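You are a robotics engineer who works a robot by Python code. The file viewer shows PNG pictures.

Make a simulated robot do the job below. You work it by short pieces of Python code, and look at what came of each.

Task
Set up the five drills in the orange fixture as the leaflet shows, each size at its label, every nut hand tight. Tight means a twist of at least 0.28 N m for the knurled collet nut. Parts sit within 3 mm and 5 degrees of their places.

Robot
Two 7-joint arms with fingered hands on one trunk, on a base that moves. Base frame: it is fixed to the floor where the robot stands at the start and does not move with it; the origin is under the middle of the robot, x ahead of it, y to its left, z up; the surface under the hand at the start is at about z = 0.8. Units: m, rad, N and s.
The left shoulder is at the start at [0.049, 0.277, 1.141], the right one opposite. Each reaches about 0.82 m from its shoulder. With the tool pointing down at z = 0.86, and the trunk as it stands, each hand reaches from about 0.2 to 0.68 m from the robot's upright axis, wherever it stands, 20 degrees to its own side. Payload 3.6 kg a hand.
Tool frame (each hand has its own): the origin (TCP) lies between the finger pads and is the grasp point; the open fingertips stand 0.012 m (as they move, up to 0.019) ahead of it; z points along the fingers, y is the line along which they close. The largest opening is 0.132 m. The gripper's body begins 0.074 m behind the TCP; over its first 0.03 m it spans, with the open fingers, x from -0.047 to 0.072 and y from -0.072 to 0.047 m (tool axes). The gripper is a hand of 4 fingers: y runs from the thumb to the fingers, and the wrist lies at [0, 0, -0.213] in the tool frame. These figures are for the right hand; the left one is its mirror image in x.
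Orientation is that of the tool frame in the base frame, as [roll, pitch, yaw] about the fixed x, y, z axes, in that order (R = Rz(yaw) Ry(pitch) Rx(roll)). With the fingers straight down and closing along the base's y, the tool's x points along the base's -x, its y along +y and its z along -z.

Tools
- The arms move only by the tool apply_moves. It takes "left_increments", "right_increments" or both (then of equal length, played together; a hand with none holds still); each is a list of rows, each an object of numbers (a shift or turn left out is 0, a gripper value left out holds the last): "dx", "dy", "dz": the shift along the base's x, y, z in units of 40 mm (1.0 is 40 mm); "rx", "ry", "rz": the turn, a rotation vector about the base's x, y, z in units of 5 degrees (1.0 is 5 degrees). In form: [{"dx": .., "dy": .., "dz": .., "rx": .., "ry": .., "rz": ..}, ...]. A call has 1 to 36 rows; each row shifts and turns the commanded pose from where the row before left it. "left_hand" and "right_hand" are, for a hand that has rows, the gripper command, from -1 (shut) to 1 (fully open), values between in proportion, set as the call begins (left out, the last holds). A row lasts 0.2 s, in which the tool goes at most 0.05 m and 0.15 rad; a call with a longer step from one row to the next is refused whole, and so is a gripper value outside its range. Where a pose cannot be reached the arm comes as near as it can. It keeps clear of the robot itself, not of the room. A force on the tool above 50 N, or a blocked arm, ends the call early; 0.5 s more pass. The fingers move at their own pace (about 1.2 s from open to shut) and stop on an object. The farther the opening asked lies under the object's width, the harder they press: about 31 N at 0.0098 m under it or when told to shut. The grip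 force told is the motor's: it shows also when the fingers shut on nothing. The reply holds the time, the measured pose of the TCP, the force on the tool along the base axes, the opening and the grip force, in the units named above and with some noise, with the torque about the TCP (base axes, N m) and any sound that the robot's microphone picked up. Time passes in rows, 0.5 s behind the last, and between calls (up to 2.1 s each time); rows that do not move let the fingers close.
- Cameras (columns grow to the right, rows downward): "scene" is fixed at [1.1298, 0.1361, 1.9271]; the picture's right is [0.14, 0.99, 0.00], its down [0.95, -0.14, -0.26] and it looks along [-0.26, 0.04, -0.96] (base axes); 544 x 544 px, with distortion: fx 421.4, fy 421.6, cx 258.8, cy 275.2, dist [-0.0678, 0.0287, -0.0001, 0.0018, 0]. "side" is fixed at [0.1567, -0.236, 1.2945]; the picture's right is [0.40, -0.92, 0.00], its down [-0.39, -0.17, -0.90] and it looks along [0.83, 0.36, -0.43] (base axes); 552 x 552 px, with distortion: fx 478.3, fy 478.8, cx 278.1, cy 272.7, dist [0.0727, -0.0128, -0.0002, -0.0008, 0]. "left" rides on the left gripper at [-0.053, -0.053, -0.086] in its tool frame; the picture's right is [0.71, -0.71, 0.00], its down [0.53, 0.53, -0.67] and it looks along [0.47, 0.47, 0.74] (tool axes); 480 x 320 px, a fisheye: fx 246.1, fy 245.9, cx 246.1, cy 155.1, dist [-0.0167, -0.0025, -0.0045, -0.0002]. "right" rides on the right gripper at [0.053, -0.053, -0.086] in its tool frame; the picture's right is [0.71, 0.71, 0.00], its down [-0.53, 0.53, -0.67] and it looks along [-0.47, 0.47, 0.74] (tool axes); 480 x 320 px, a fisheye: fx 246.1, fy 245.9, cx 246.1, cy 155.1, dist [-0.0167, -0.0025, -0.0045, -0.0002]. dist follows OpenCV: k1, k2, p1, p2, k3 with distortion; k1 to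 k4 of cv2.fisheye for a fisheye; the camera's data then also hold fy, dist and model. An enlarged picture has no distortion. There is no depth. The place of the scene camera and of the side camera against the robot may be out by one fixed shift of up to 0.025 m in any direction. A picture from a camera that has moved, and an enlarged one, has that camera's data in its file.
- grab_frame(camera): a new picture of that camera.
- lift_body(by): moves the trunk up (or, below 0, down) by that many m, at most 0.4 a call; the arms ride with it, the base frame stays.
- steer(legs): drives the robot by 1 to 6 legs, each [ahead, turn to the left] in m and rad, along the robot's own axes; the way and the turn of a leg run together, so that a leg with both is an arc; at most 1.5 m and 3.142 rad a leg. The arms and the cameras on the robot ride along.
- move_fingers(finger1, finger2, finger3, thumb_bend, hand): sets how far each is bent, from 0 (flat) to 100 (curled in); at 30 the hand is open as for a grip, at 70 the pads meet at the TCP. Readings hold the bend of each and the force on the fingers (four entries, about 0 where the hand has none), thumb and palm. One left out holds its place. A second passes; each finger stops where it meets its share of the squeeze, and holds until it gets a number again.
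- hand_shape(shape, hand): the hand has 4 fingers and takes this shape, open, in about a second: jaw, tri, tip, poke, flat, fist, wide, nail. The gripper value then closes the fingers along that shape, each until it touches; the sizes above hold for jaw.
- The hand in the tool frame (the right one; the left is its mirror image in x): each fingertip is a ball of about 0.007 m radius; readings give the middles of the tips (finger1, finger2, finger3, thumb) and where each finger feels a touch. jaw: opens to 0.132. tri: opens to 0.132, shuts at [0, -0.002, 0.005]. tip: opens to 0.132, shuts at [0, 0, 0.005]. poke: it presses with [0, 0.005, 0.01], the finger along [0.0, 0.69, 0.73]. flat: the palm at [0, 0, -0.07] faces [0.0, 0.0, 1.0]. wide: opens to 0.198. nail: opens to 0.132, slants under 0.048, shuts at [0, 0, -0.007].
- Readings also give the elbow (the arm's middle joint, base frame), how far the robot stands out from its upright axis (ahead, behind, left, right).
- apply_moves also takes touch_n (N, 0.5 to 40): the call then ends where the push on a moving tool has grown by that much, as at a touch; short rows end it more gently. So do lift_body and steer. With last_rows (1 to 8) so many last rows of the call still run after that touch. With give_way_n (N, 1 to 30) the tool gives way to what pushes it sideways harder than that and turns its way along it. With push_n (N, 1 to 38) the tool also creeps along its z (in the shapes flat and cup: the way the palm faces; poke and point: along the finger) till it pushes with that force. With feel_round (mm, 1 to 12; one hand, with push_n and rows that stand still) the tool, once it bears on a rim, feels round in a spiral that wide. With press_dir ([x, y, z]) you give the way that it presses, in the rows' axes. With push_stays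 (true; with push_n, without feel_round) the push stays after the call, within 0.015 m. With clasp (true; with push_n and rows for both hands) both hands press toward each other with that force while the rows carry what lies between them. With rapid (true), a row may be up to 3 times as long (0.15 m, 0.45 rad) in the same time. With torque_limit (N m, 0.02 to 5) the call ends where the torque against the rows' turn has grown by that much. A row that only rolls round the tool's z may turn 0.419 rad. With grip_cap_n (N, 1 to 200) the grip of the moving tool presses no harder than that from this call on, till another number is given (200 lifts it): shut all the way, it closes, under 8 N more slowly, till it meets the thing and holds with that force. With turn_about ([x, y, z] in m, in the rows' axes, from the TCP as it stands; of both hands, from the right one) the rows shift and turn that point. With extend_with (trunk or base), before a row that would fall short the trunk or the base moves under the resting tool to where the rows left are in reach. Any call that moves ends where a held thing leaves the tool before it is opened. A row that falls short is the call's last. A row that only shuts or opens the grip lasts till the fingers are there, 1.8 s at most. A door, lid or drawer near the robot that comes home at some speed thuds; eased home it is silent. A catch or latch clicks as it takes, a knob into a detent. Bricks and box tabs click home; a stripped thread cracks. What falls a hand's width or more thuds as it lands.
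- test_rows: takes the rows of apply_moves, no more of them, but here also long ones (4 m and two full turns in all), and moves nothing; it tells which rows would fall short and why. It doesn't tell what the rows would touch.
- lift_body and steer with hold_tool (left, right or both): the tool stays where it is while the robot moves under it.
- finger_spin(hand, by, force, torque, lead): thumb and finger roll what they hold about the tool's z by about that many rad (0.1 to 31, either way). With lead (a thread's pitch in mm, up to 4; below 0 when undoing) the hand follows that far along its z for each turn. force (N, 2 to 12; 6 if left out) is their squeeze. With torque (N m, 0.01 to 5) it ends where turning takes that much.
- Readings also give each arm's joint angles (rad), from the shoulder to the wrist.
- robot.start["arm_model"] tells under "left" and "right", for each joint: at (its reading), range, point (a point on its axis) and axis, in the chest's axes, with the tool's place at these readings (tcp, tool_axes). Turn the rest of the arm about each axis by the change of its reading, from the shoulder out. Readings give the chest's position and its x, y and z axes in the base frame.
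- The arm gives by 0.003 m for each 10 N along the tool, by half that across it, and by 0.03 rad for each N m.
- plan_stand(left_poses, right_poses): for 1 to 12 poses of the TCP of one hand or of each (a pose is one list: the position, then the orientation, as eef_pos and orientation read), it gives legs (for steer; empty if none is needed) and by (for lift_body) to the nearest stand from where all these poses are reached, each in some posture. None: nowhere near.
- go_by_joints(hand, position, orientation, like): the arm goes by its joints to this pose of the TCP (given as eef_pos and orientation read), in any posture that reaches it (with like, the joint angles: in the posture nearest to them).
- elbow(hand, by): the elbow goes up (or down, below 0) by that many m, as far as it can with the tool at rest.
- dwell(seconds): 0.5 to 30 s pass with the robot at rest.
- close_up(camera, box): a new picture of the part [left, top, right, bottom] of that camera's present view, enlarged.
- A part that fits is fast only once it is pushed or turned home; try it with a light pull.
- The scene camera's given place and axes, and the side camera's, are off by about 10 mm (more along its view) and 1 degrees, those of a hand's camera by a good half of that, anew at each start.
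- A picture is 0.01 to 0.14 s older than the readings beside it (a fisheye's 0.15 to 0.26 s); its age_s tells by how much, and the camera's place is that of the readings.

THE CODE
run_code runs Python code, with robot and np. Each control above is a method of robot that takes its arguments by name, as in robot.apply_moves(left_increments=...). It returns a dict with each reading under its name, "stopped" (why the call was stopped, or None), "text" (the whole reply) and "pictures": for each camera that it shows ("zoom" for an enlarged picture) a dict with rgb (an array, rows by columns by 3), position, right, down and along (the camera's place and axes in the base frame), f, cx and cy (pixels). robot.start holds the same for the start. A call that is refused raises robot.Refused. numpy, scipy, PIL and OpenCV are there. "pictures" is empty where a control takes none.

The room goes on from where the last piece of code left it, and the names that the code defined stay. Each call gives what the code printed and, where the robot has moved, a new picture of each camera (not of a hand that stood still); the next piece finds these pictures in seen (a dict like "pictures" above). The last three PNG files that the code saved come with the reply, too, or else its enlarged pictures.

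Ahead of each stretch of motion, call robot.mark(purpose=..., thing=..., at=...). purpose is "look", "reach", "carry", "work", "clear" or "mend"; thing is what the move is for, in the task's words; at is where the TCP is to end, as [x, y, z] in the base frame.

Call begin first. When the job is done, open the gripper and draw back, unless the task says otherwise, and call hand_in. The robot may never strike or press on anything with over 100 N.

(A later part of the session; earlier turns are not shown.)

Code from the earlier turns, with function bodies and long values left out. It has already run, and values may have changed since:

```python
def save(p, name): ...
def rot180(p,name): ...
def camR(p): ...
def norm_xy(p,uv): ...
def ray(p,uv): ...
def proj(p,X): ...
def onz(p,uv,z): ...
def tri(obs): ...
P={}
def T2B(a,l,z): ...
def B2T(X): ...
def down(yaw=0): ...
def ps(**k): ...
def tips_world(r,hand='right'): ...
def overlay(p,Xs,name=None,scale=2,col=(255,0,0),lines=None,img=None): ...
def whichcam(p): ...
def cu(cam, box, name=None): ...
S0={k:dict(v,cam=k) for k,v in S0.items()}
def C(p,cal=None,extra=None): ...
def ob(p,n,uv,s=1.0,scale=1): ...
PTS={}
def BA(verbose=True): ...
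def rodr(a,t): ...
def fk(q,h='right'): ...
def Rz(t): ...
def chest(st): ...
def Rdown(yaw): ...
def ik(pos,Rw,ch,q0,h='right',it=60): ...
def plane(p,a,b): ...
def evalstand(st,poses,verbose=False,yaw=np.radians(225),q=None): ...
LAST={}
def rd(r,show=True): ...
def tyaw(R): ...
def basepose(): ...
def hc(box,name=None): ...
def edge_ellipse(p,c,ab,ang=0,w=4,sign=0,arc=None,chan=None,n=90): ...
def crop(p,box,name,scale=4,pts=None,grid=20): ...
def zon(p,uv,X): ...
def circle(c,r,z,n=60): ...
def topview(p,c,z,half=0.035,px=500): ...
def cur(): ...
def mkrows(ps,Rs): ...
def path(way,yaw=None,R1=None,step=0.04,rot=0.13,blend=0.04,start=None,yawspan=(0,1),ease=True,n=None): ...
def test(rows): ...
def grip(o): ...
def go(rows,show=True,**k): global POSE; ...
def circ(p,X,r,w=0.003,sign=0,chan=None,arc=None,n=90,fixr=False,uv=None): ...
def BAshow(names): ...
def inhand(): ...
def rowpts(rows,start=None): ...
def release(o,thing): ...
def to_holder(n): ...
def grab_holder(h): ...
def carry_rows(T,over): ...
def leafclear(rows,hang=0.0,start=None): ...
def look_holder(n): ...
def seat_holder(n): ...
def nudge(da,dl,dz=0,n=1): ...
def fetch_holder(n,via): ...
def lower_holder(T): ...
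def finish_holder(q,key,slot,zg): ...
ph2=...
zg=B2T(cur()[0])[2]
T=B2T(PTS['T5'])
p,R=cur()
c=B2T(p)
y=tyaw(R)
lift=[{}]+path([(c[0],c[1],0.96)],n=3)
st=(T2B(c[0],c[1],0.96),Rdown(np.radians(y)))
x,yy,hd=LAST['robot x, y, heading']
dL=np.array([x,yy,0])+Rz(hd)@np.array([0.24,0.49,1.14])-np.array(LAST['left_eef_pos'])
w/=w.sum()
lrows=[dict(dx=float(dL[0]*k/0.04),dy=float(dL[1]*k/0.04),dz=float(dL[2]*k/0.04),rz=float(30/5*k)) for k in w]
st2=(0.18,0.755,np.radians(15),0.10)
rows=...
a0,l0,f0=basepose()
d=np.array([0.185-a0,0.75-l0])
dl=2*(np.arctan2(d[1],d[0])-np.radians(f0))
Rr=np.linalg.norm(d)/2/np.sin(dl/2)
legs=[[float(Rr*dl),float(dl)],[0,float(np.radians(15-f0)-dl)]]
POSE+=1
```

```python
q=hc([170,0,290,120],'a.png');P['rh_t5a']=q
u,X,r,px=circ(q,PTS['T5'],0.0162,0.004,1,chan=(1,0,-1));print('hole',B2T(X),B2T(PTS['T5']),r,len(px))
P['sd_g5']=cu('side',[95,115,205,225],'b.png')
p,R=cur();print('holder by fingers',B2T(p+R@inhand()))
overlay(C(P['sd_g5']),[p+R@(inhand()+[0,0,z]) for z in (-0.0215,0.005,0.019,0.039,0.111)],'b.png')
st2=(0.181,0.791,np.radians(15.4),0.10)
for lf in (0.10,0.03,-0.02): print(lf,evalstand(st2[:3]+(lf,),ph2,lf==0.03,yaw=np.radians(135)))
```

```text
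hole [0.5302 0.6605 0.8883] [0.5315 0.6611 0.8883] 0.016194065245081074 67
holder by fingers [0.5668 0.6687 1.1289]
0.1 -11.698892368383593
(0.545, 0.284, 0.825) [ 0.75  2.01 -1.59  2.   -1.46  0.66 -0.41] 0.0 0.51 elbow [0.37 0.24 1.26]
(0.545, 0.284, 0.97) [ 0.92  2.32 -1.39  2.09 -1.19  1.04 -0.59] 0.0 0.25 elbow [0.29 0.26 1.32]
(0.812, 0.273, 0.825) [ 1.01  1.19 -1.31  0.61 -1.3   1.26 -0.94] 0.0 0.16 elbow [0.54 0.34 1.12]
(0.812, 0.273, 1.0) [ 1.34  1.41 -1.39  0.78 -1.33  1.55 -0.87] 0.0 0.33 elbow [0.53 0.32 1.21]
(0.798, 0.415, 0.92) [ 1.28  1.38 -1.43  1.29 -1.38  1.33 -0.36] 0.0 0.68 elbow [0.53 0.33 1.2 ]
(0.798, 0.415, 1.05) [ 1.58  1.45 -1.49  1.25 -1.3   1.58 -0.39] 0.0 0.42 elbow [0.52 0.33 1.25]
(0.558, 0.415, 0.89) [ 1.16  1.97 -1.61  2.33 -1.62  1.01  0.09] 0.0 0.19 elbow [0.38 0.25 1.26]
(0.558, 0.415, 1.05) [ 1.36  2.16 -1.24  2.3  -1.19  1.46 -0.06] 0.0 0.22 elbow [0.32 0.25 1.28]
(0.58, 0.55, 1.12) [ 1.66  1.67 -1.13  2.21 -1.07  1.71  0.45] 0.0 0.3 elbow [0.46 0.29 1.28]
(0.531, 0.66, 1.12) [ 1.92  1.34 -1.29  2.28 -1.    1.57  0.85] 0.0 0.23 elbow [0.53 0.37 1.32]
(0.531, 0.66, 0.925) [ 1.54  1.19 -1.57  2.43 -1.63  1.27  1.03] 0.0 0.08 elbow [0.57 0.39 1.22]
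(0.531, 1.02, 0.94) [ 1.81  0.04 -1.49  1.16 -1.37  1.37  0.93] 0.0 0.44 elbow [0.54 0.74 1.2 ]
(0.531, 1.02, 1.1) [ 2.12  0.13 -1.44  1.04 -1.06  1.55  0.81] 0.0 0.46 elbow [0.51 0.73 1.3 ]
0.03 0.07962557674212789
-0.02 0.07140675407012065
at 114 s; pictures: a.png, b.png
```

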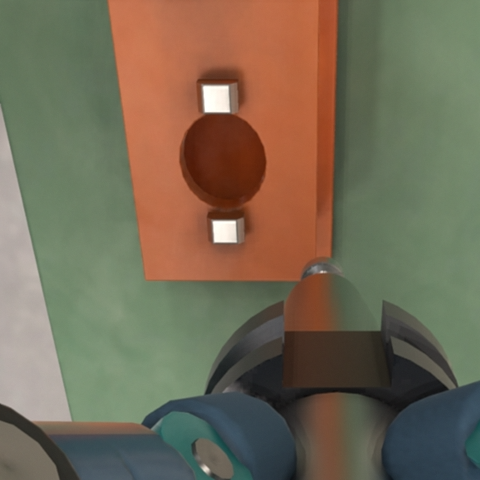

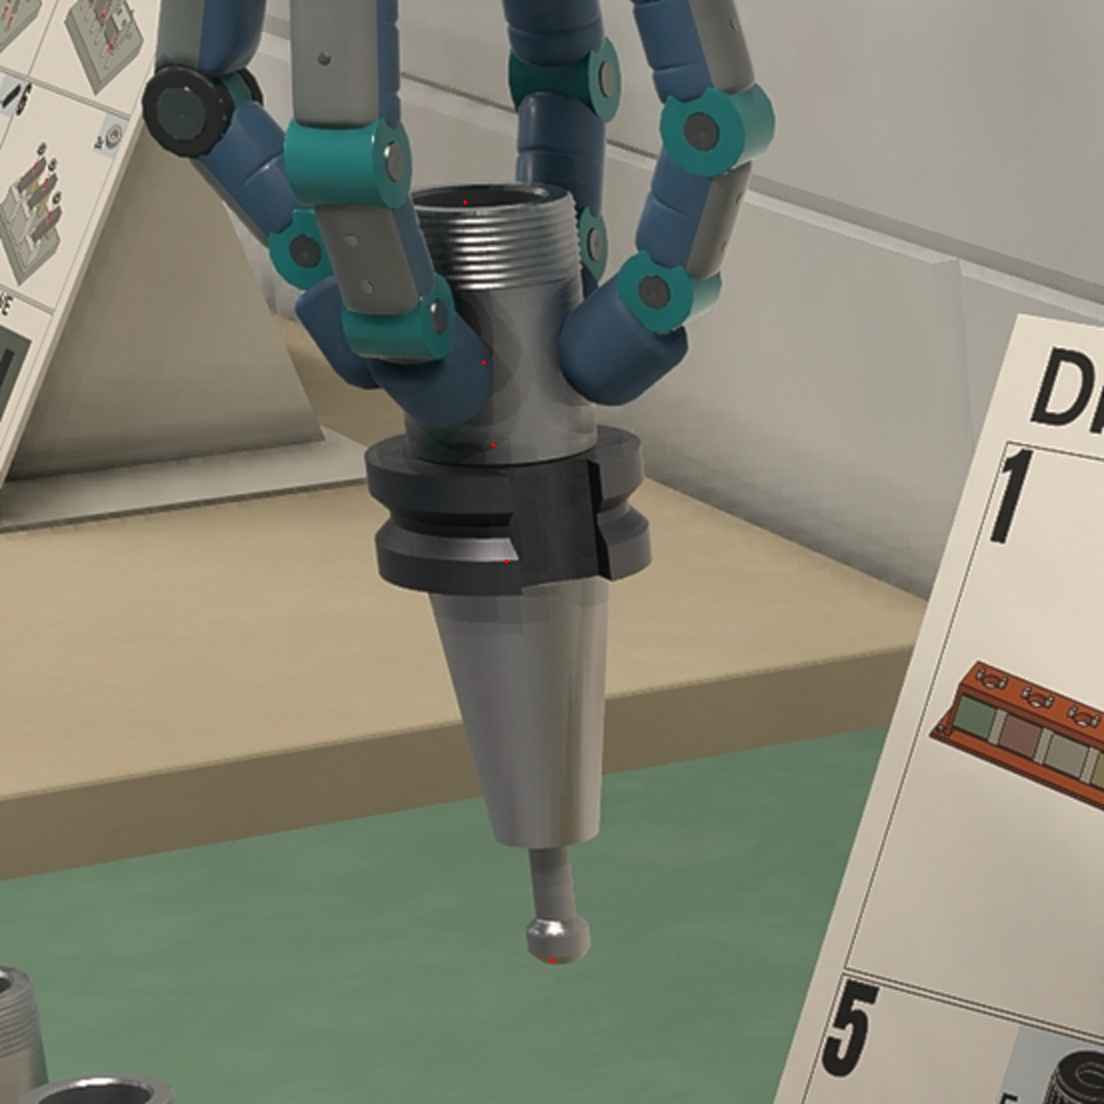

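```python
p,R=cur();off=B2T(R@inhand());tx,ty=0.5310-off[0],0.6612-off[1]
rows=path([(tx,ty,1.05),(tx,ty,0.942)],yaw=224.0,step=0.03,blend=0.03);test(rows+nudge(0,0,-0.02))
go(rows)
q=hc([190,20,330,160]);crop(q,(130,90,340,330),'a.png',4)
```

```text
10 rows: every row is in reach
right fingertips at the last pose, as now bent (base frame): [[0.808, 0.314, 0.918], [0.795, 0.292, 0.918], [0.772, 0.305, 0.918], [0.786, 0.327, 0.918]]
t 116.8 stop: None | T [0.533  0.6612 0.9408] yaw 224.3 tilt [-0.002  0.004] F [-0.1  0.5 -5.5] Tq [-0.01  0.02  0.  ] open 0.0271 grip 30.8
at 117 s; pictures: scene, right, side, a.png
```

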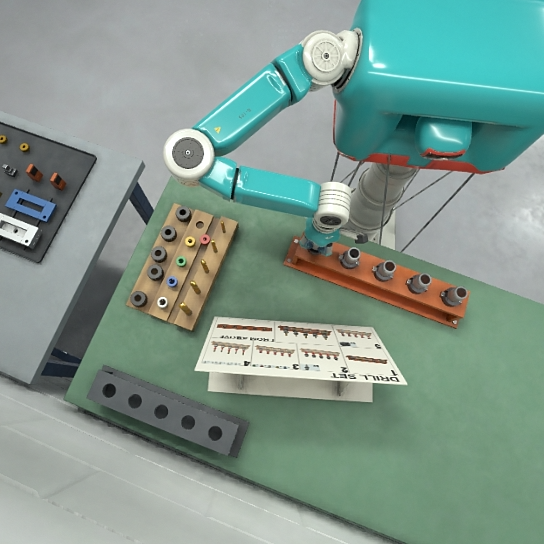

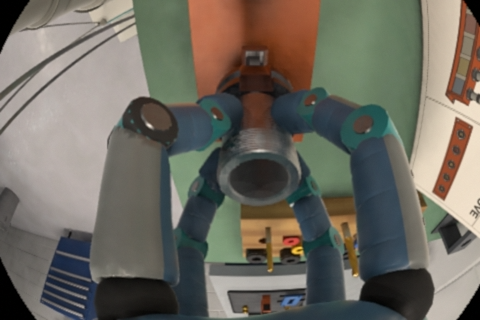

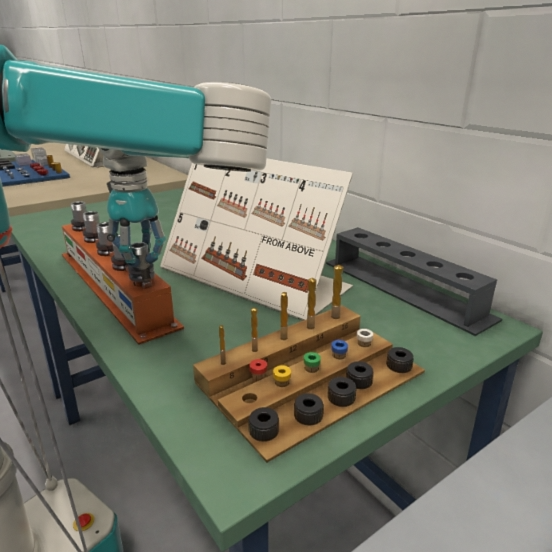

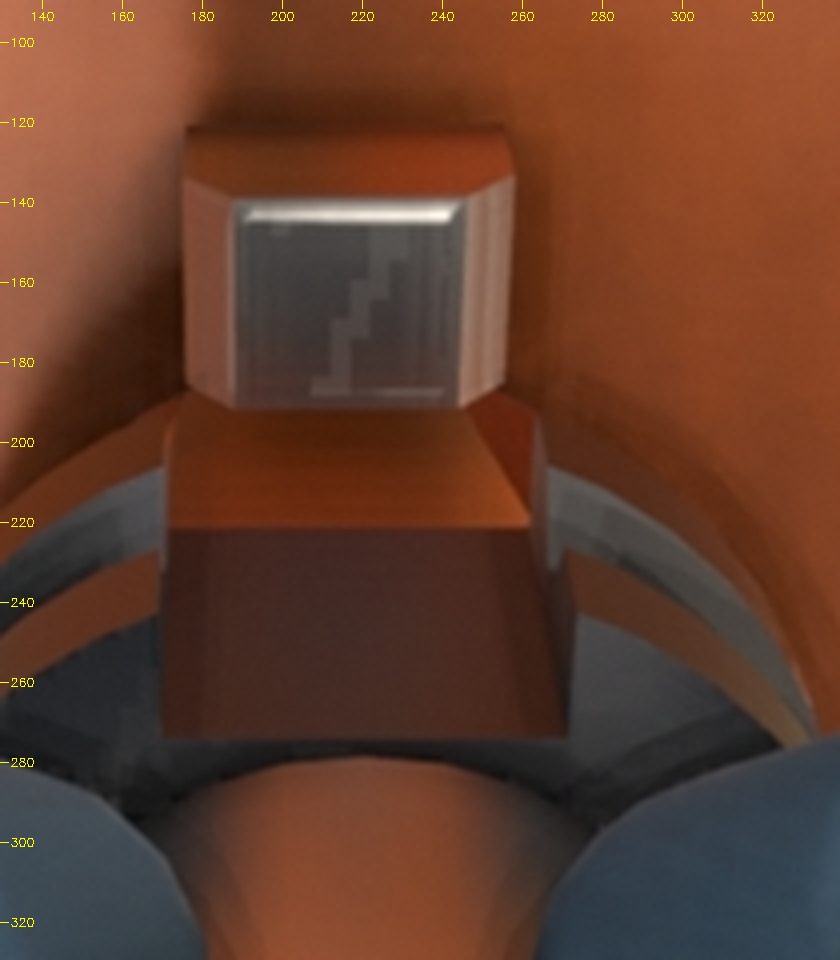

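```python
finish_holder(q,(217,191.5),(216.5,221.5),zg)
P['sc_tr3']=cu('scene',[150,195,241,286],'b.png')
P['sd_tr3']=cu('side',[225,325,317,417],'c.png')
```

```text
[0.5316 0.68   0.896 ] [0.5314 0.6771 0.9019] gap 0.0029038960417551163
t 118.8 stop: stopped in row 6 (right hand): the force on the tool changed by as much as was asked; the commanded pose now lies on the row's line, as far along as the tool got | T [0.5329 0.6634 0.927 ] yaw 224.3 tilt [-0.001  0.003] F [-0.2  0.1 -2.7] Tq [ 0.02 -0.02  0.01] open 0.0273 grip 30.3
at 119 s; pictures: scene, right, side, a.png, b.png, c.png
```

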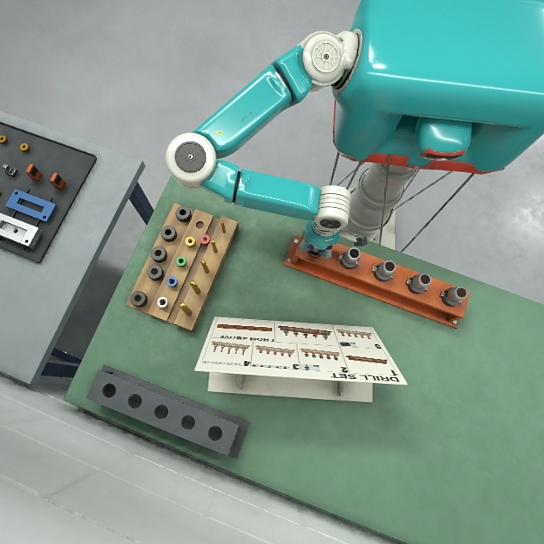

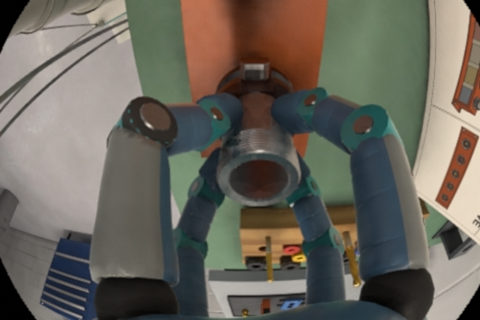

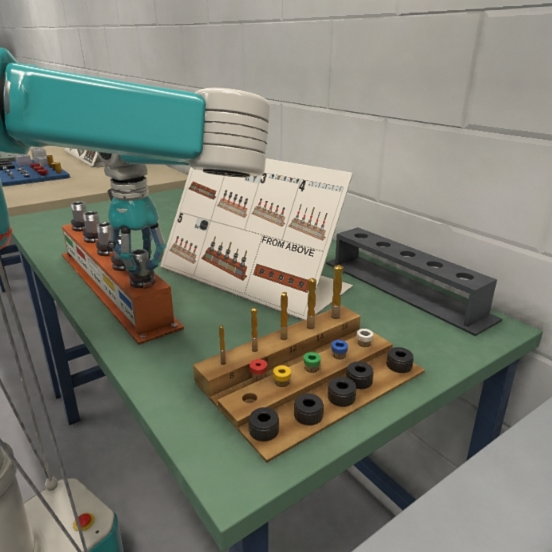

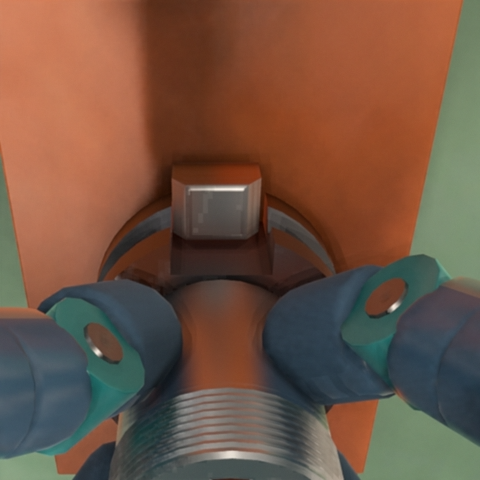

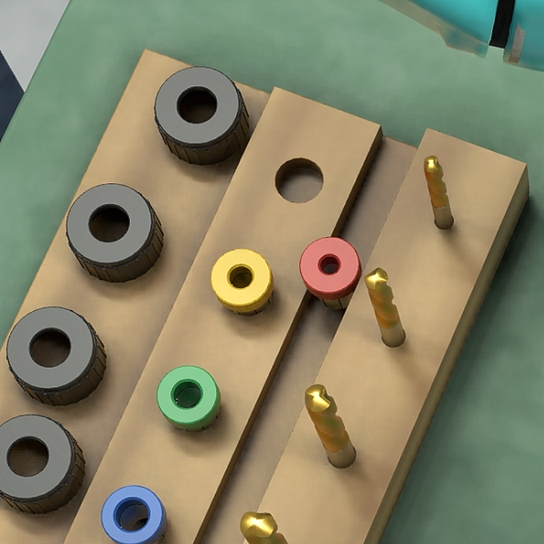

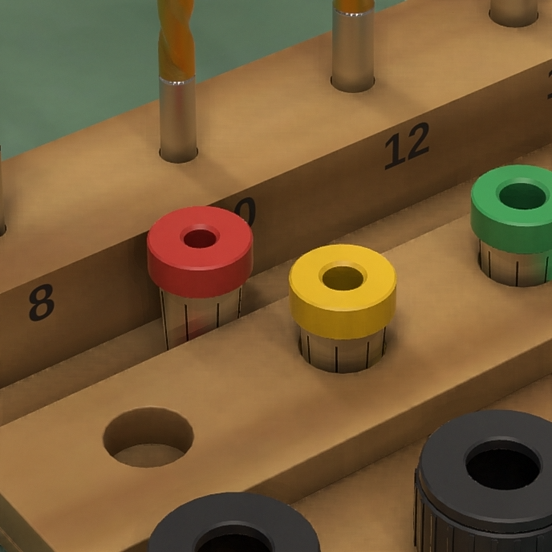

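```python
sc,sd=P['sc_tr3'],P['sd_tr3']
for n,a,b in [('red',(330,264),(200,236)),('yel',(240,277),(343,275)),('green',(187,393),(523,194))]:
    X,e=tri([(C(sc),a),(C(sd),b)]);print(n,B2T(X),e)
    if n=='green': PTS[n]=X
    for p_ in (sc,sd):
        u,Y,r,px=circ(p_,X,0.0125,0.002,0,arc=(lambda t:True) if p_ is sc else (lambda t:0<t<130));print('   outer',B2T(Y),r,len(px))
X=PTS['yel']
for n,uv in [('top L',(290,278)),('head bottom L',(289,302)),('body L',(297,325)),('body at hole L',(301,350))]: print(n,zon(sd,uv,X))
print('hole rim',B2T(tri([(C(sc),(299,180)),(C(sd),(148,437))])[0]))
for n,a,b in [('d10 base',(394,338),(179,153)),('d12 base',(342,457),(353,82))]:
    Y,e=tri([(C(sc),a),(C(sd),b)]);print(n,B2T(Y),e)
zb=Y[2]
print('block edge',[B2T(onz(C(sc),uv,zb)) for uv in [(427,128),(527,164),(300,420)]],'mid edge',[B2T(onz(C(sc),uv,0.82)) for uv in [(275,87),(381,125)]])
u,Y,r,px=circ(sc,PTS['hole'],0.0105,0.002,1);print('hole r',r,B2T(Y))
for n in ['nut1','nut2','nut3']:
    u,Y,r,px=circ(sc,PTS[n],0.0085,0.002,1);u,Y2,r2,px=circ(sc,Y,0.0185,0.002,0);print(n,B2T(Y),r,B2T(Y2),r2)
P['sd_n3']=cu('side',[240,375,332,467],'a.png')
P['sc_tr4']=cu('scene',[120,245,211,336],'b.png')
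P['sd_tr4']=cu('side',[325,315,425,415],'c.png')
```

```text
red [0.5984 0.3753 0.8407] [0.0002, 0.0002]
   outer [0.5986 0.3751 0.8407] 0.013104527143644877 87
   outer [0.5983 0.3748 0.8407] 0.013739409671752039 30
yel [0.6189 0.3398 0.8407] [0.0001, 0.0001]
   outer [0.6188 0.3397 0.8407] 0.013355375686907523 88
   outer [0.6185 0.3399 0.8407] 0.013392190389493916 33
green [0.6784 0.3399 0.8407] [0.0002, 0.0002]
   outer [0.6788 0.34   0.8407] 0.013100621198632787 89
   outer [0.6785 0.3401 0.8407] 0.013473996165029613 27
top L (np.float64(0.8402), 0.0135)
head bottom L (np.float64(0.8327), 0.0138)
body L (np.float64(0.8253), 0.0118)
body at hole L (np.float64(0.8173), 0.0107)
hole rim [0.5586 0.3396 0.8185]
d10 base [0.6189 0.4154 0.8359] [0.0, 0.0]
d12 base [0.6791 0.4156 0.8356] [0.0001, 0.0001]
block edge [array([0.5185, 0.3894, 0.8356]), array([0.5181, 0.4395, 0.8356]), array([0.6702, 0.3911, 0.8356])] mid edge [array([0.5199, 0.3105, 0.82  ]), array([0.5194, 0.3649, 0.82  ])]
hole r 0.011367857601886501 [0.5588 0.3396 0.8189]
nut1 [0.5452 0.283  0.8302] 0.009495350614572648 [0.5453 0.2831 0.8302] 0.01932520419308454
nut2 [0.6143 0.2697 0.8311] 0.009457252710760297 [0.6142 0.2695 0.8311] 0.019596140297286773
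nut3 [0.6791 0.2698 0.8306] 0.009493168796962043 [0.6788 0.2696 0.8306] 0.01964595630958461
at 119 s; pictures: a.png, b.png, c.png
```

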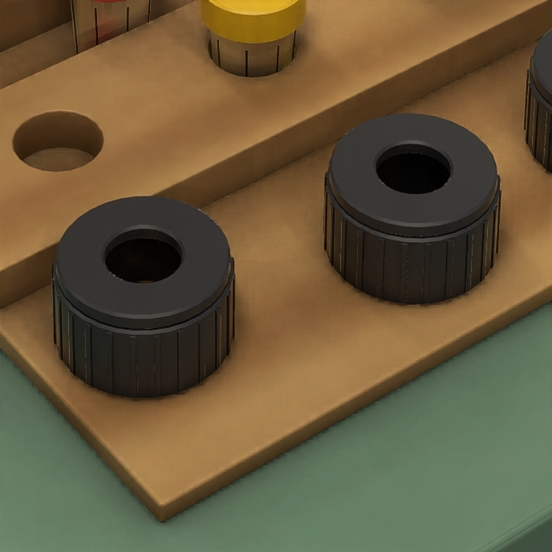

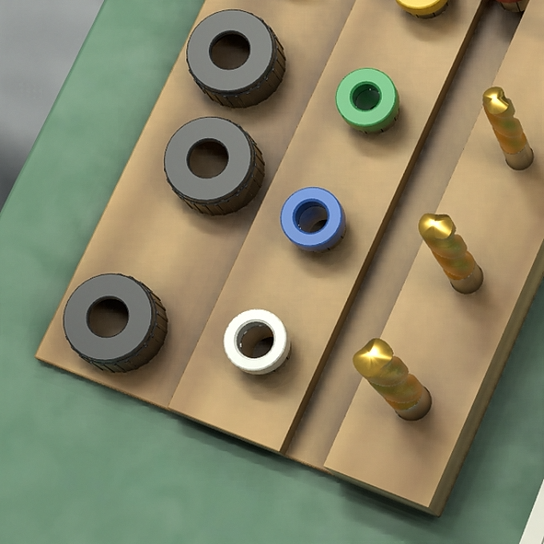

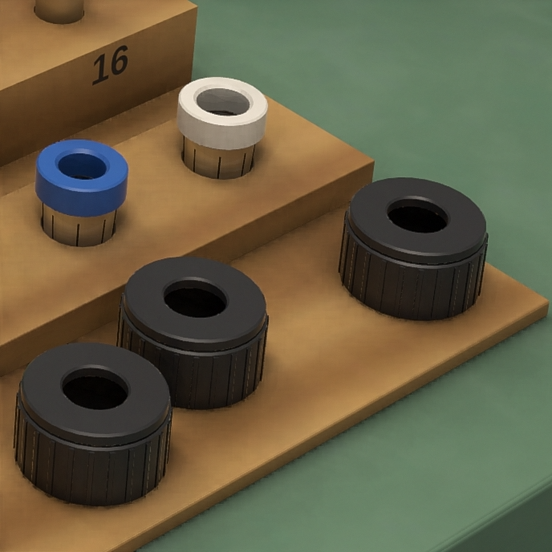

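```python
for n,p_,uv in [('blue','sc_tr4',(313,218)),('white','sc_tr4',(256,341)),('green','sc_tr4',(367,98)),('yel','sc_tr3',(240,277)),('red','sc_tr3',(330,264))]:
    u,Y,r,px=circ(P[p_],[0,0,0.8407],0.0133,0.002,0,uv=uv);print(n,B2T(Y),r,len(px));PTS['c_'+n]=Y
release(0.046,'tool holder in T5')
cb=B2T(PTS['c_blue']);c=B2T(cur()[0])
rows=path([(c[0],c[1],1.02),(cb[0],cb[1],1.02),(cb[0],cb[1],0.875)],yaw=135,blend=0.05,yawspan=(0.1,0.75));test(rows+nudge(0,0,-0.035));print(leafclear(rows,0.012))
robot.mark(purpose='reach',thing='blue collet',at=list(T2B(cb[0],cb[1],0.841)))
go(rows)
q=hc([180,40,330,190],'a.png');P['rh_cb']=q
u,Y,r,px=circ(q,PTS['c_blue'],0.0133,0.003,0,arc=lambda t:90<t<270);print(B2T(Y),r,len(px))
u,Y,r,px=circ(q,PTS['c_blue'],0.0075,0.002,1);print(B2T(Y),r,len(px))
P['sd_cb']=cu('side',[280,255,400,375],'b.png')
```

```text
blue [0.7387 0.3402 0.8407] 0.013065937957440666 90
white [0.7986 0.3405 0.8407] 0.013606169066867983 87
green [0.6787 0.34   0.8407] 0.013109886181994386 86
yel [0.6188 0.3397 0.8407] 0.013353391853159311 88
red [0.5986 0.3751 0.8407] 0.0131065928797385 87
t 120.1 stop: None | T [0.5314 0.6636 0.926 ] yaw 223.8 tilt [-0.001  0.001] F [ 0.5 -0.6  0. ] Tq [-0.01  0.03 -0.01] open 0.0447 grip 0.0
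22 rows: every row is in reach
right fingertips at the last pose, as now bent (base frame): [[0.819, -0.101, 0.835], [0.782, -0.081, 0.835], [0.803, -0.045, 0.835], [0.839, -0.065, 0.835]]
0.109
t 124.6 stop: None | T [0.7381 0.3405 0.8751] yaw 135.3 tilt [-0.001 -0.001] F [ 0.1  0.2 -0.5] Tq [-0.02  0.04 -0.05] open 0.0445 grip 0.1
[0.7404 0.3413 0.8407] 0.013321883698946393 45
[0.74   0.3412 0.8407] 0.008014146238290262 77
at 125 s; pictures: scene, right, side, a.png, b.png
```

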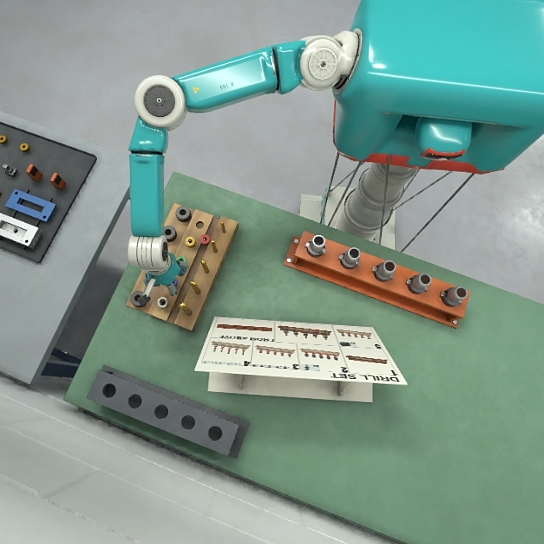

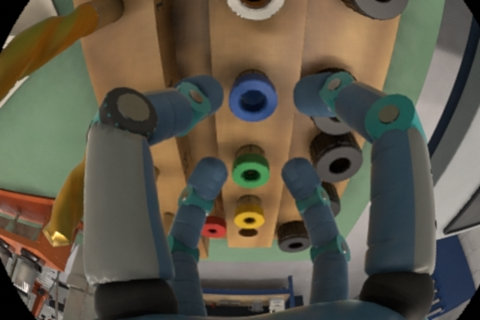

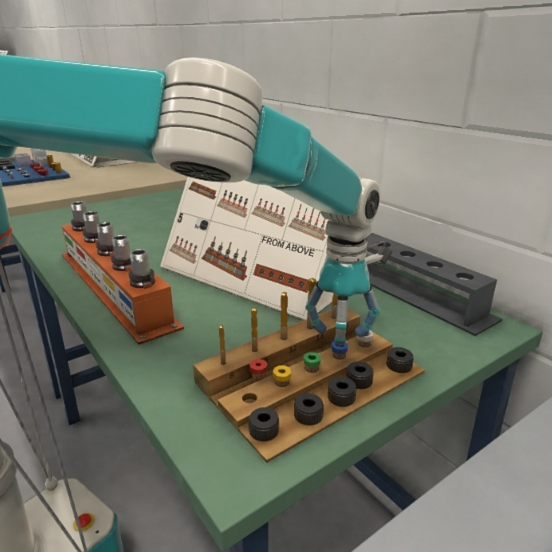

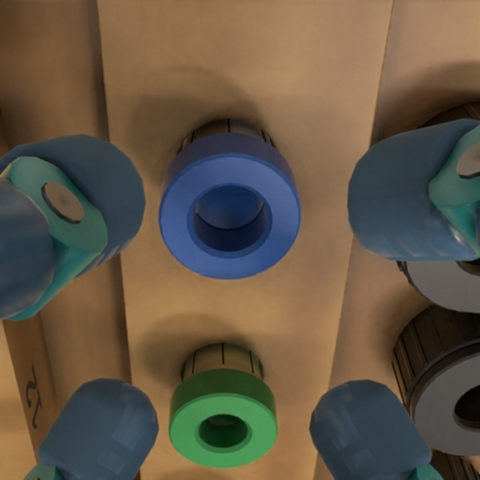

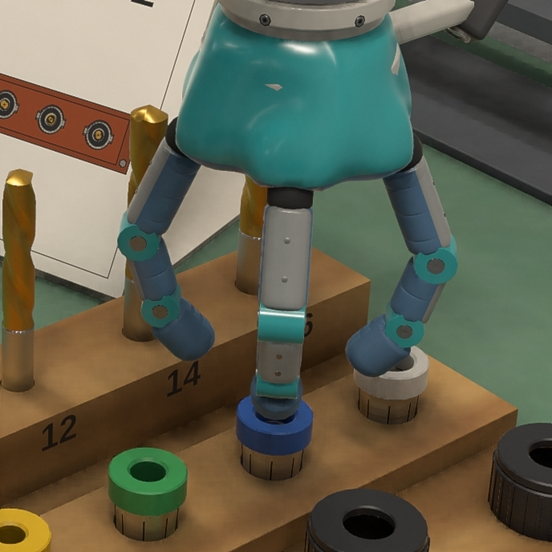

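```python
def addc(p,n,r,sig=0.8,X=None,**k):
    u,Y,r2,px=circ(p,PTS[n] if X is None else X,r,**k);ob(p,n,u,sig);print(whichcam(p),n,B2T(Y),round(r2,4),len(px));return u
addc(P['rh_cb'],'c_blue',0.008,w=0.0015,sign=1);addc(P['rh_cb'],'c_green',0.007,w=0.0015,sign=1)
addc(P['sc_tr4'],'c_blue',0.0131,w=0.0015);addc(P['sc_tr4'],'c_green',0.0131,w=0.0015);addc(P['sc_tr3'],'c_yel',0.0131,w=0.0015);addc(P['sc_tr3'],'c_red',0.0131,w=0.0015)
addc(P['sd_tr4'],'c_blue',0.008,w=0.0012);addc(P['sd_cb'],'c_green',0.007,w=0.0012);addc(P['sd_tr3'],'c_yel',0.006,w=0.0012);addc(P['sd_tr3'],'c_red',0.005,w=0.0012)
q=hc([190,180,300,290],'a.png');P['rh_cb2']=q
addc(q,'c_yel',0.006,w=0.003,sign=1,sig=1.5)
tt=tips_world(LAST);pr=proj(C(P['sd_cb']),tt);print(pr)
for uv in [(192,340),(369,355)]: ob(P['sd_cb'],tt[np.argmin(np.linalg.norm(pr-uv,axis=1))],uv,2)
u=addc(P['rh_t5a'],'T5',0.0162,chan=(1,0,-1),sign=1,sig=1.0)
for n in ['T2','T3','T4']: addc(P['rh_'+n],n,0.0162,chan=(1,0,-1),sign=1,sig=1.0)
BAshow(['c_blue','c_green','c_yel','c_red','T1','T2','T3','T4','T5','h5','corner'])
```

```text
right c_blue [0.74   0.3412 0.8407] 0.008 78
right c_green [0.6787 0.3402 0.8407] 0.0066 32
scene c_blue [0.7387 0.3402 0.8407] 0.0131 90
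scene c_green [0.6787 0.34   0.8407] 0.0131 86
scene c_yel [0.6188 0.3397 0.8407] 0.0134 88
scene c_red [0.5986 0.3751 0.8407] 0.0131 87
side c_blue [0.7387 0.3405 0.8407] 0.0082 73
side c_green [0.6787 0.3403 0.8407] 0.0072 63
side c_yel [0.6187 0.34   0.8407] 0.0062 74
side c_red [0.5986 0.3754 0.8407] 0.0052 75
right c_yel [0.6185 0.3392 0.8407] 0.0074 45
[[363.1214 347.8491]
 [276.3976 386.1474]
 [196.5984 335.8711]
 [280.0322 301.7713]]
right T5 [0.5302 0.6605 0.8883] 0.0162 68
right T2 [0.5306 0.9335 0.8874] 0.0162 64
right T3 [0.5302 0.8433 0.8866] 0.0162 63
right T4 [0.5303 0.7538 0.8877] 0.016 62
{'scene': array([-0.0265, -0.0055,  0.0158,  0.0015,  0.004 , -0.0008]), 'side': array([ 0.0109,  0.0048, -0.0033, -0.0042, -0.0027, -0.0039]), 'right': array([-0.0048,  0.0009,  0.0081, -0.0085,  0.0025, -0.0093])}
c_blue [0.7391 0.3412 0.841 ]
c_green [0.6787 0.3404 0.8416]
c_yel [0.6187 0.3399 0.8416]
c_red [0.5987 0.3755 0.8415]
T1 [0.5304 1.022  0.8875]
T2 [0.5307 0.9321 0.8873]
T3 [0.5309 0.8425 0.8867]
T4 [0.5315 0.7521 0.8882]
T5 [0.5312 0.6609 0.8889]
h5 [1.0408 0.5963 0.9481]
corner [0.5205 0.2405 0.8074]
at 125 s; pictures: a.png
```

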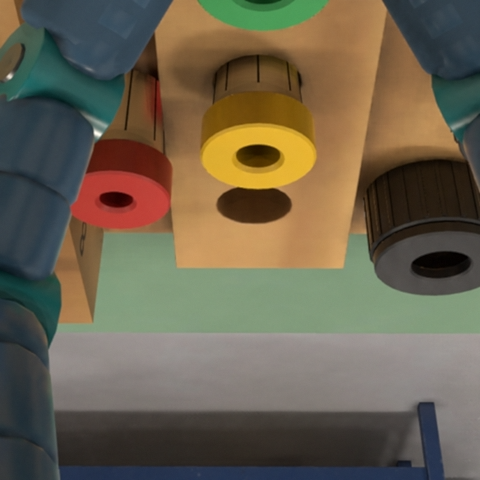

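```python
cb=B2T(PTS['c_blue'])
go(path([(cb[0],cb[1],0.8425)],yaw=135,n=2))
go([{}],right_hand=-1,grip_cap_n=12);print(LAST['right_finger forces'],inhand(),LAST.get('right_touch'))
q=hc([190,60,330,200],'a.png')
cu('side',[295,300,387,392],'b.png');
```

```text
t 125.5 stop: None | T [0.739  0.3383 0.8434] yaw 135.3 tilt [0. 0.] F [-0.4 -0.9  0.2] Tq [-0.06  0.01  0.  ] open 0.0445 grip 0.3
t 126.8 stop: None | T [0.7386 0.3383 0.843 ] yaw 135.3 tilt [-0.001 -0.001] F [-0.2  0.5  0.7] Tq [ 0.   -0.02  0.02] open 0.0191 grip 12.3
[6.7, 7.3, 6.5, 0.1, 8.3, 0.1] [-0.001   0.0008  0.    ] [[0.0119, 0.0008, 0.0052], [-0.0002, 0.014, 0.0062], [-0.0146, -0.0004, 0.0054], [-0.0005, -0.0126, 0.0062]]
at 127 s; pictures: scene, right, side, a.png, b.png
```

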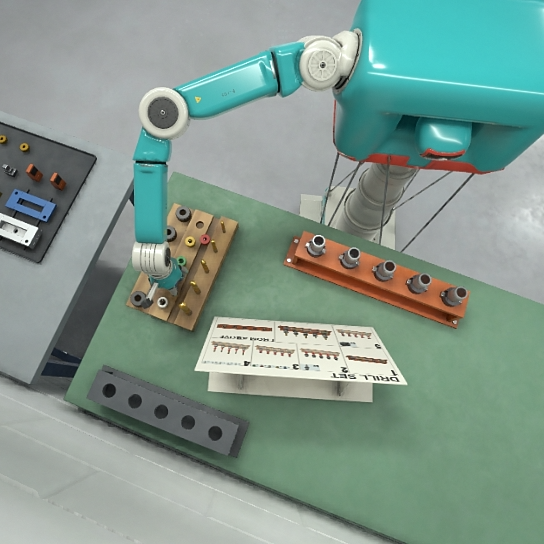

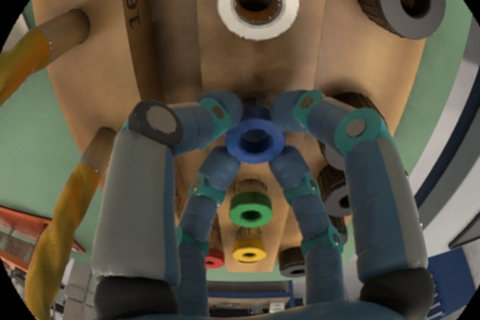

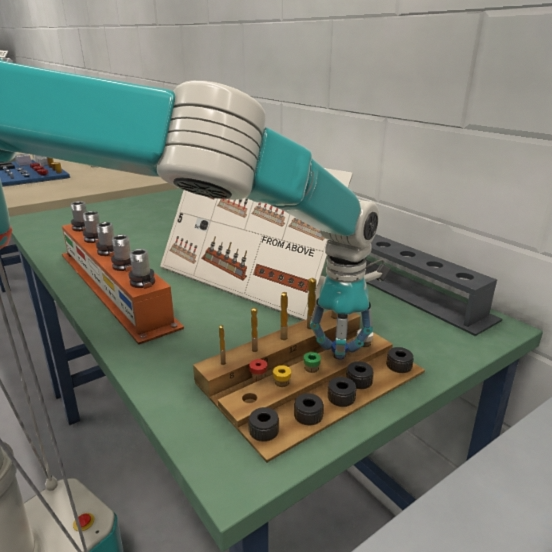

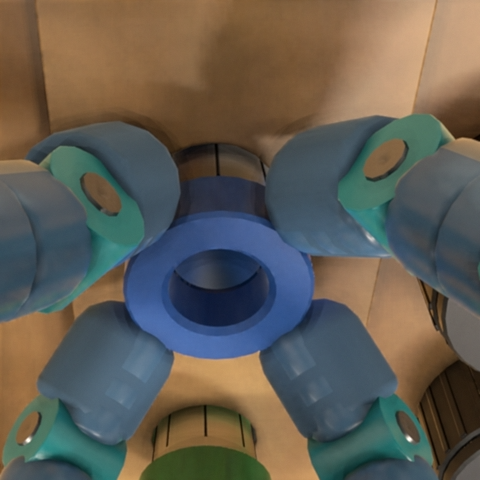

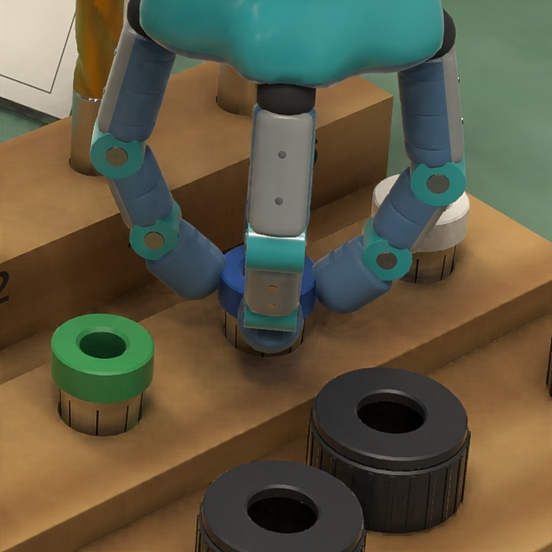

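```python
P['sc_fa']=cu('scene',[298,215,398,315],'a.png');P['sc_fb']=cu('scene',[385,240,485,340]);P['sd_fa']=cu('side',[60,190,160,290],'b.png')
for i in range(1,6):
    n='m%d'%i;X=PTS['T%d'%i].copy();X[2]=0.948;PTS[n]=X
    addc(P['sc_fa' if i>2 else 'sc_fb'],n,0.0115,w=0.002,sign=1,sig=0.7)
    try: addc(P['sd_fa'],n,0.0115,w=0.0025,sign=1,sig=1.0)
    except Exception as e: print(e)
BAshow(['m1','m2','m3','m4','m5'])
zg=B2T(cur()[0])[2]
def carry_small(T,zend,yaw=135,ztop=1.03,lift0=0.025):
    p,R=cur();c=B2T(p);y=tyaw(R);off=B2T(Rdown(np.radians(yaw))@inhand())
    rows=path([(c[0],c[1],c[2]+lift0)],n=2);st=(T2B(c[0],c[1],c[2]+lift0),Rdown(np.radians(y)))
    return rows+path([(c[0],c[1],ztop),(T[0]-off[0],T[1]-off[1],ztop+0.015),(T[0]-off[0],T[1]-off[1],zend)],yaw=yaw,start=st,blend=0.045,yawspan=(0.3,0.85))
T=B2T(PTS['m5']);rows=carry_small(T,0.997);test(rows+nudge(0,0,-0.04))
```

```text
scene m1 [0.5293 1.023  0.948 ] 0.012 56
side m1 [0.5311 1.0254 0.948 ] 0.0112 41
scene m2 [0.5302 0.9322 0.948 ] 0.0114 67
side m2 [0.5311 0.9343 0.948 ] 0.0111 47
scene m3 [0.531  0.8427 0.948 ] 0.0115 72
side m3 [0.5317 0.8442 0.948 ] 0.0111 50
scene m4 [0.5309 0.7529 0.948 ] 0.012 67
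side m4 [0.532  0.7539 0.948 ] 0.011 59
scene m5 [0.5321 0.6625 0.948 ] 0.012 86
side m5 [0.5329 0.6629 0.948 ] 0.0111 61
{'scene': array([-0.027 , -0.0046,  0.016 ,  0.0023,  0.0044, -0.0007]), 'side': array([ 0.0109,  0.0048, -0.0036, -0.0043, -0.0027, -0.0039]), 'right': array([-0.0048,  0.001 ,  0.0081, -0.0084,  0.0025, -0.0091])}
m1 [0.53   1.0225 0.949 ]
m2 [0.5305 0.932  0.9487]
m3 [0.5312 0.8426 0.9485]
m4 [0.5313 0.7527 0.9486]
m5 [0.5324 0.6624 0.9483]
19 rows: every row is in reach
right fingertips at the last pose, as now bent (base frame): [[0.8, 0.294, 0.952], [0.778, 0.306, 0.951], [0.79, 0.329, 0.952], [0.812, 0.315, 0.951]]
at 127 s; pictures: scene, side, a.png, b.png
```

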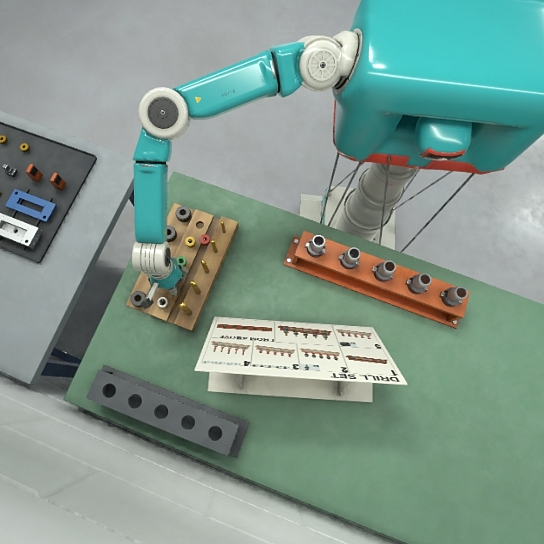

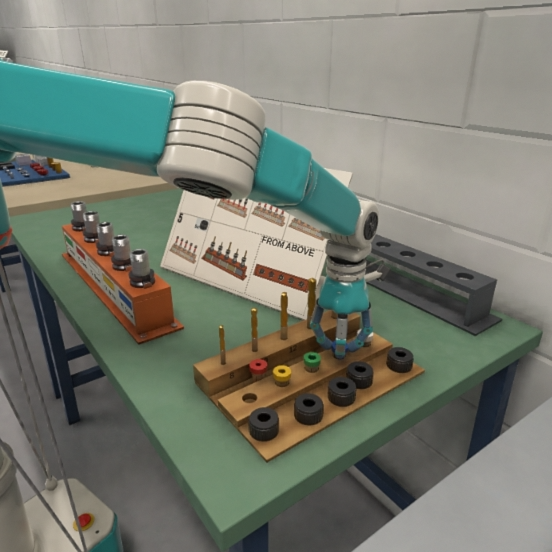

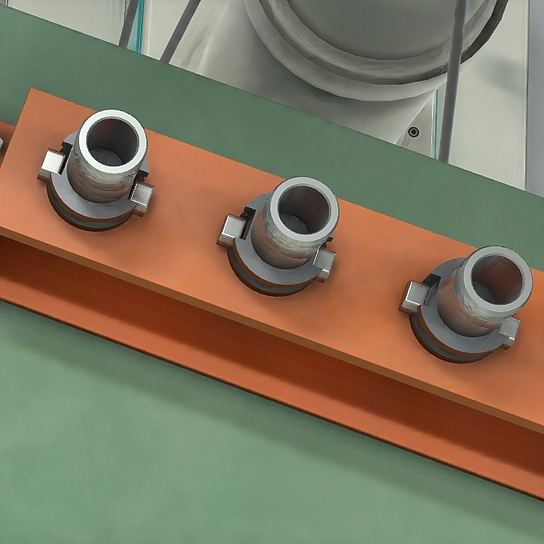

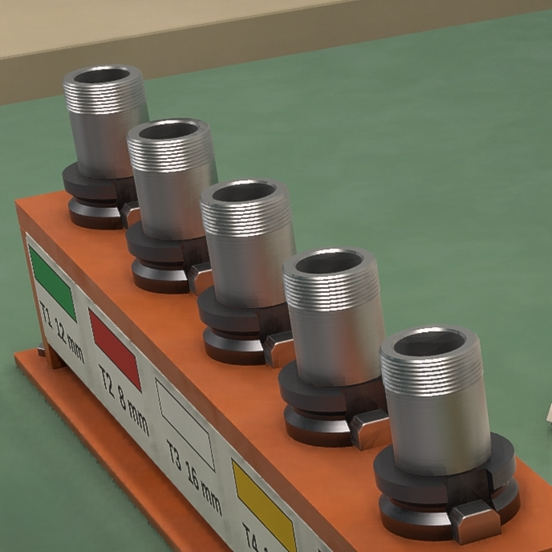

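```python
robot.mark(purpose='carry',thing='blue collet to T5',at=list(T2B(T[0],T[1],0.96)))
go(rows)
def sidebox(X,h=46):
    u=proj(C(S0['side']),X)[0];return [u[0]-h,u[1]-h,u[0]+h,u[1]+h]
def look_collet(n):
    p,R=cur();print('collet by fingers',B2T(p+R@inhand()),LAST['right_finger forces'])
    q=hc([195,30,325,160],'a.png');P['rh_'+n]=q
    u,Y,r,px=circ(q,PTS[n],0.0115,0.003,1,arc=lambda t:t<110 or t>250);print('mouth',B2T(Y),r,len(px),B2T(PTS[n]))
    s=cu('side',sidebox(PTS[n]+[0,0,0.03]));overlay(C(s),[PTS[n],p+R@(inhand()+[0,0,0.037])],'b.png')
look_collet('m5')
```

```text
t 130.9 stop: None | T [0.5368 0.6625 0.9985] yaw 134.7 tilt [-0.001  0.003] F [-0.4 -0.3 -0.7] Tq [-0.03  0.01  0.02] open 0.0195 grip 11.9
collet by fingers [0.5356 0.6619 0.9985] [11.1, 11.9, 10.9, 0.0, 13.1, 0.1]
mouth [0.5336 0.6628 0.9483] 0.011435325318216474 47 [0.5324 0.6624 0.9483]
at 131 s; pictures: scene, right, side, a.png, b.png
```

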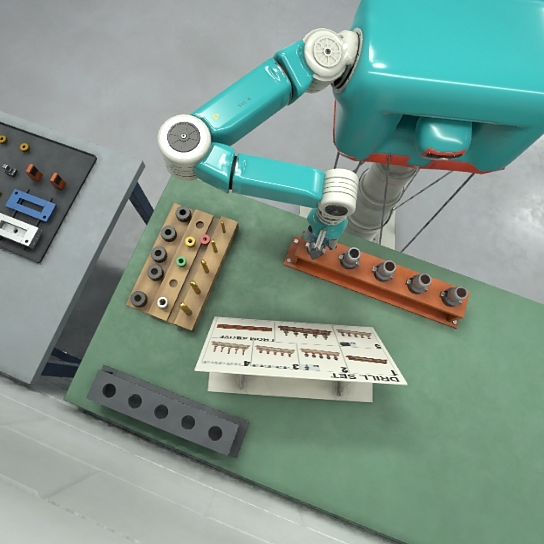

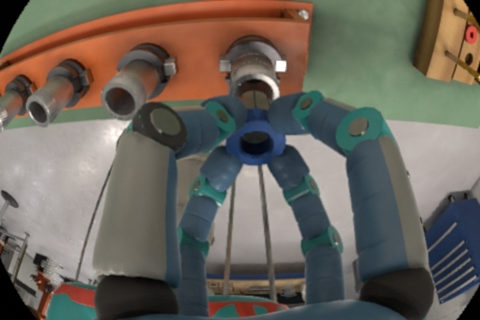

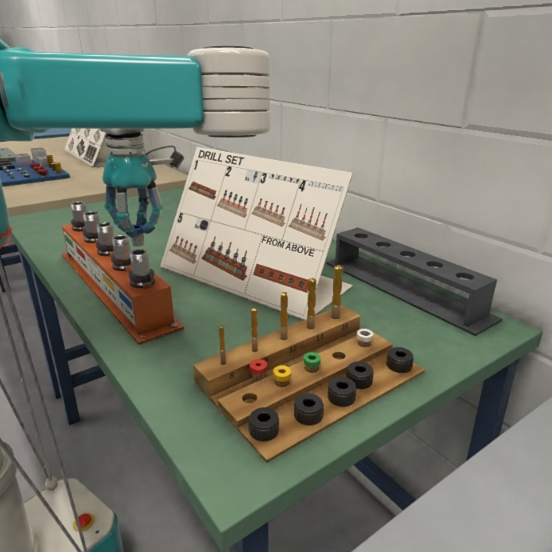

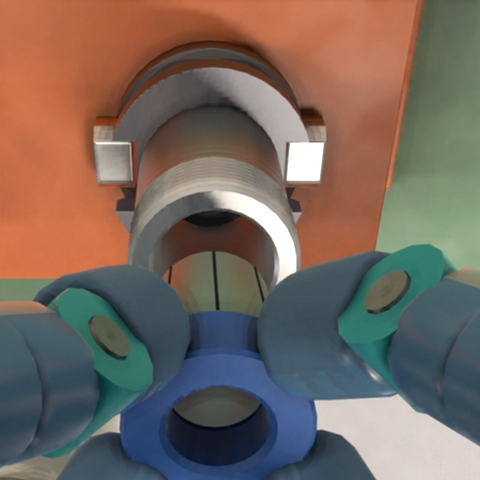

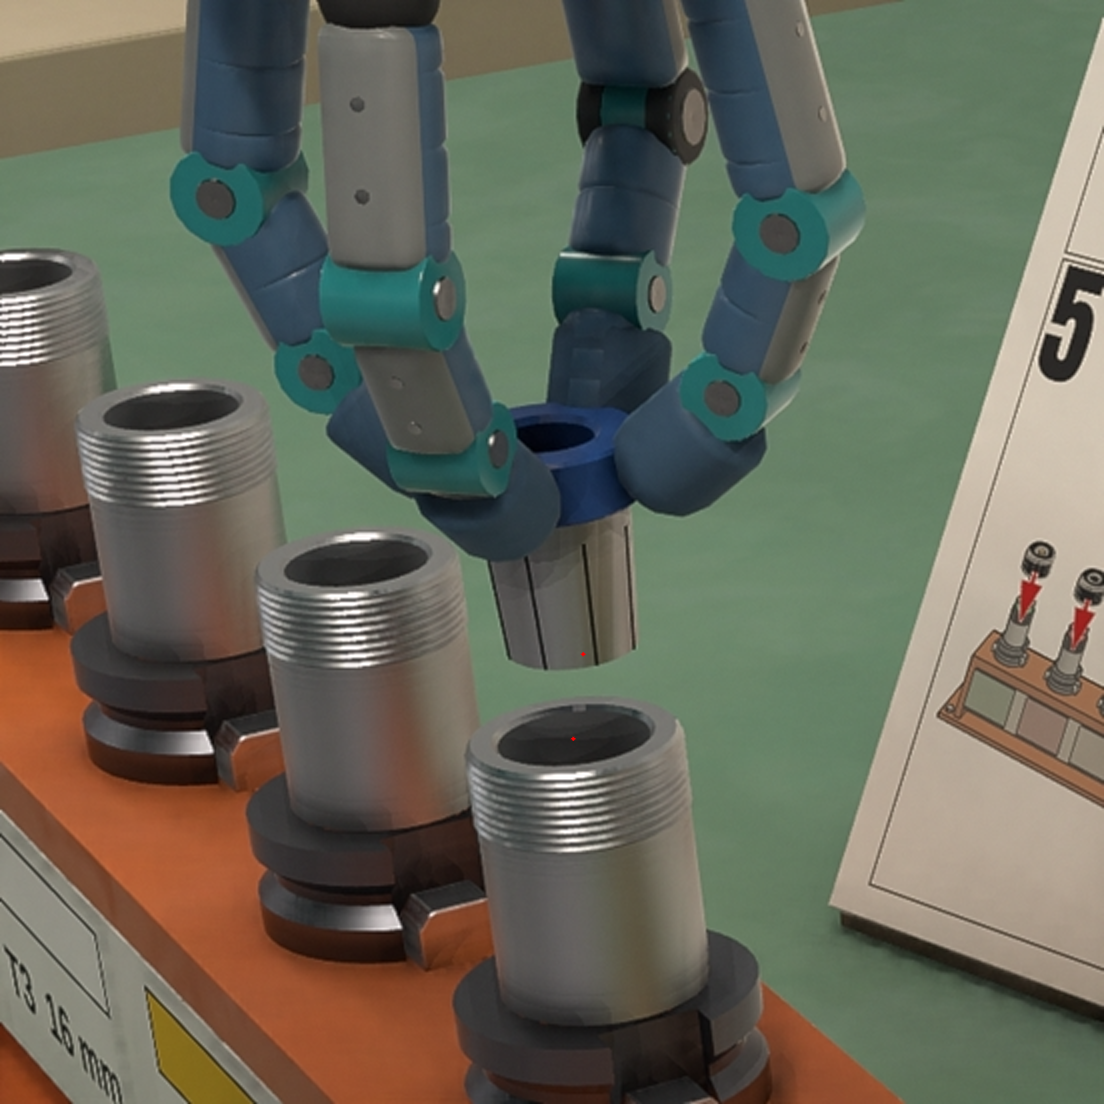

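```python
go(nudge(-0.0016,0,-0.006)+nudge(0,0,-0.036,8),touch_n=4)
q=hc([195,70,325,200],'a.png');s=cu('side',sidebox(PTS['m5']+[0,0,0.02]),'b.png');print(LAST['right_finger forces'])
```

```text
t 133.4 stop: stopped in row 9 (right hand): the force on the tool changed by as much as was asked; the commanded pose now lies on the row's line, as far along as the tool got | T [0.5345 0.6639 0.9595] yaw 134.7 tilt [-0.001  0.003] F [-0.5 -0.6  0.3] Tq [-0.04 -0.    0.03] open 0.0202 grip 12.3
[11.6, 13.2, 11.6, 0.0, 12.9, 0.0]
at 133 s; pictures: scene, right, side, a.png, b.png
```

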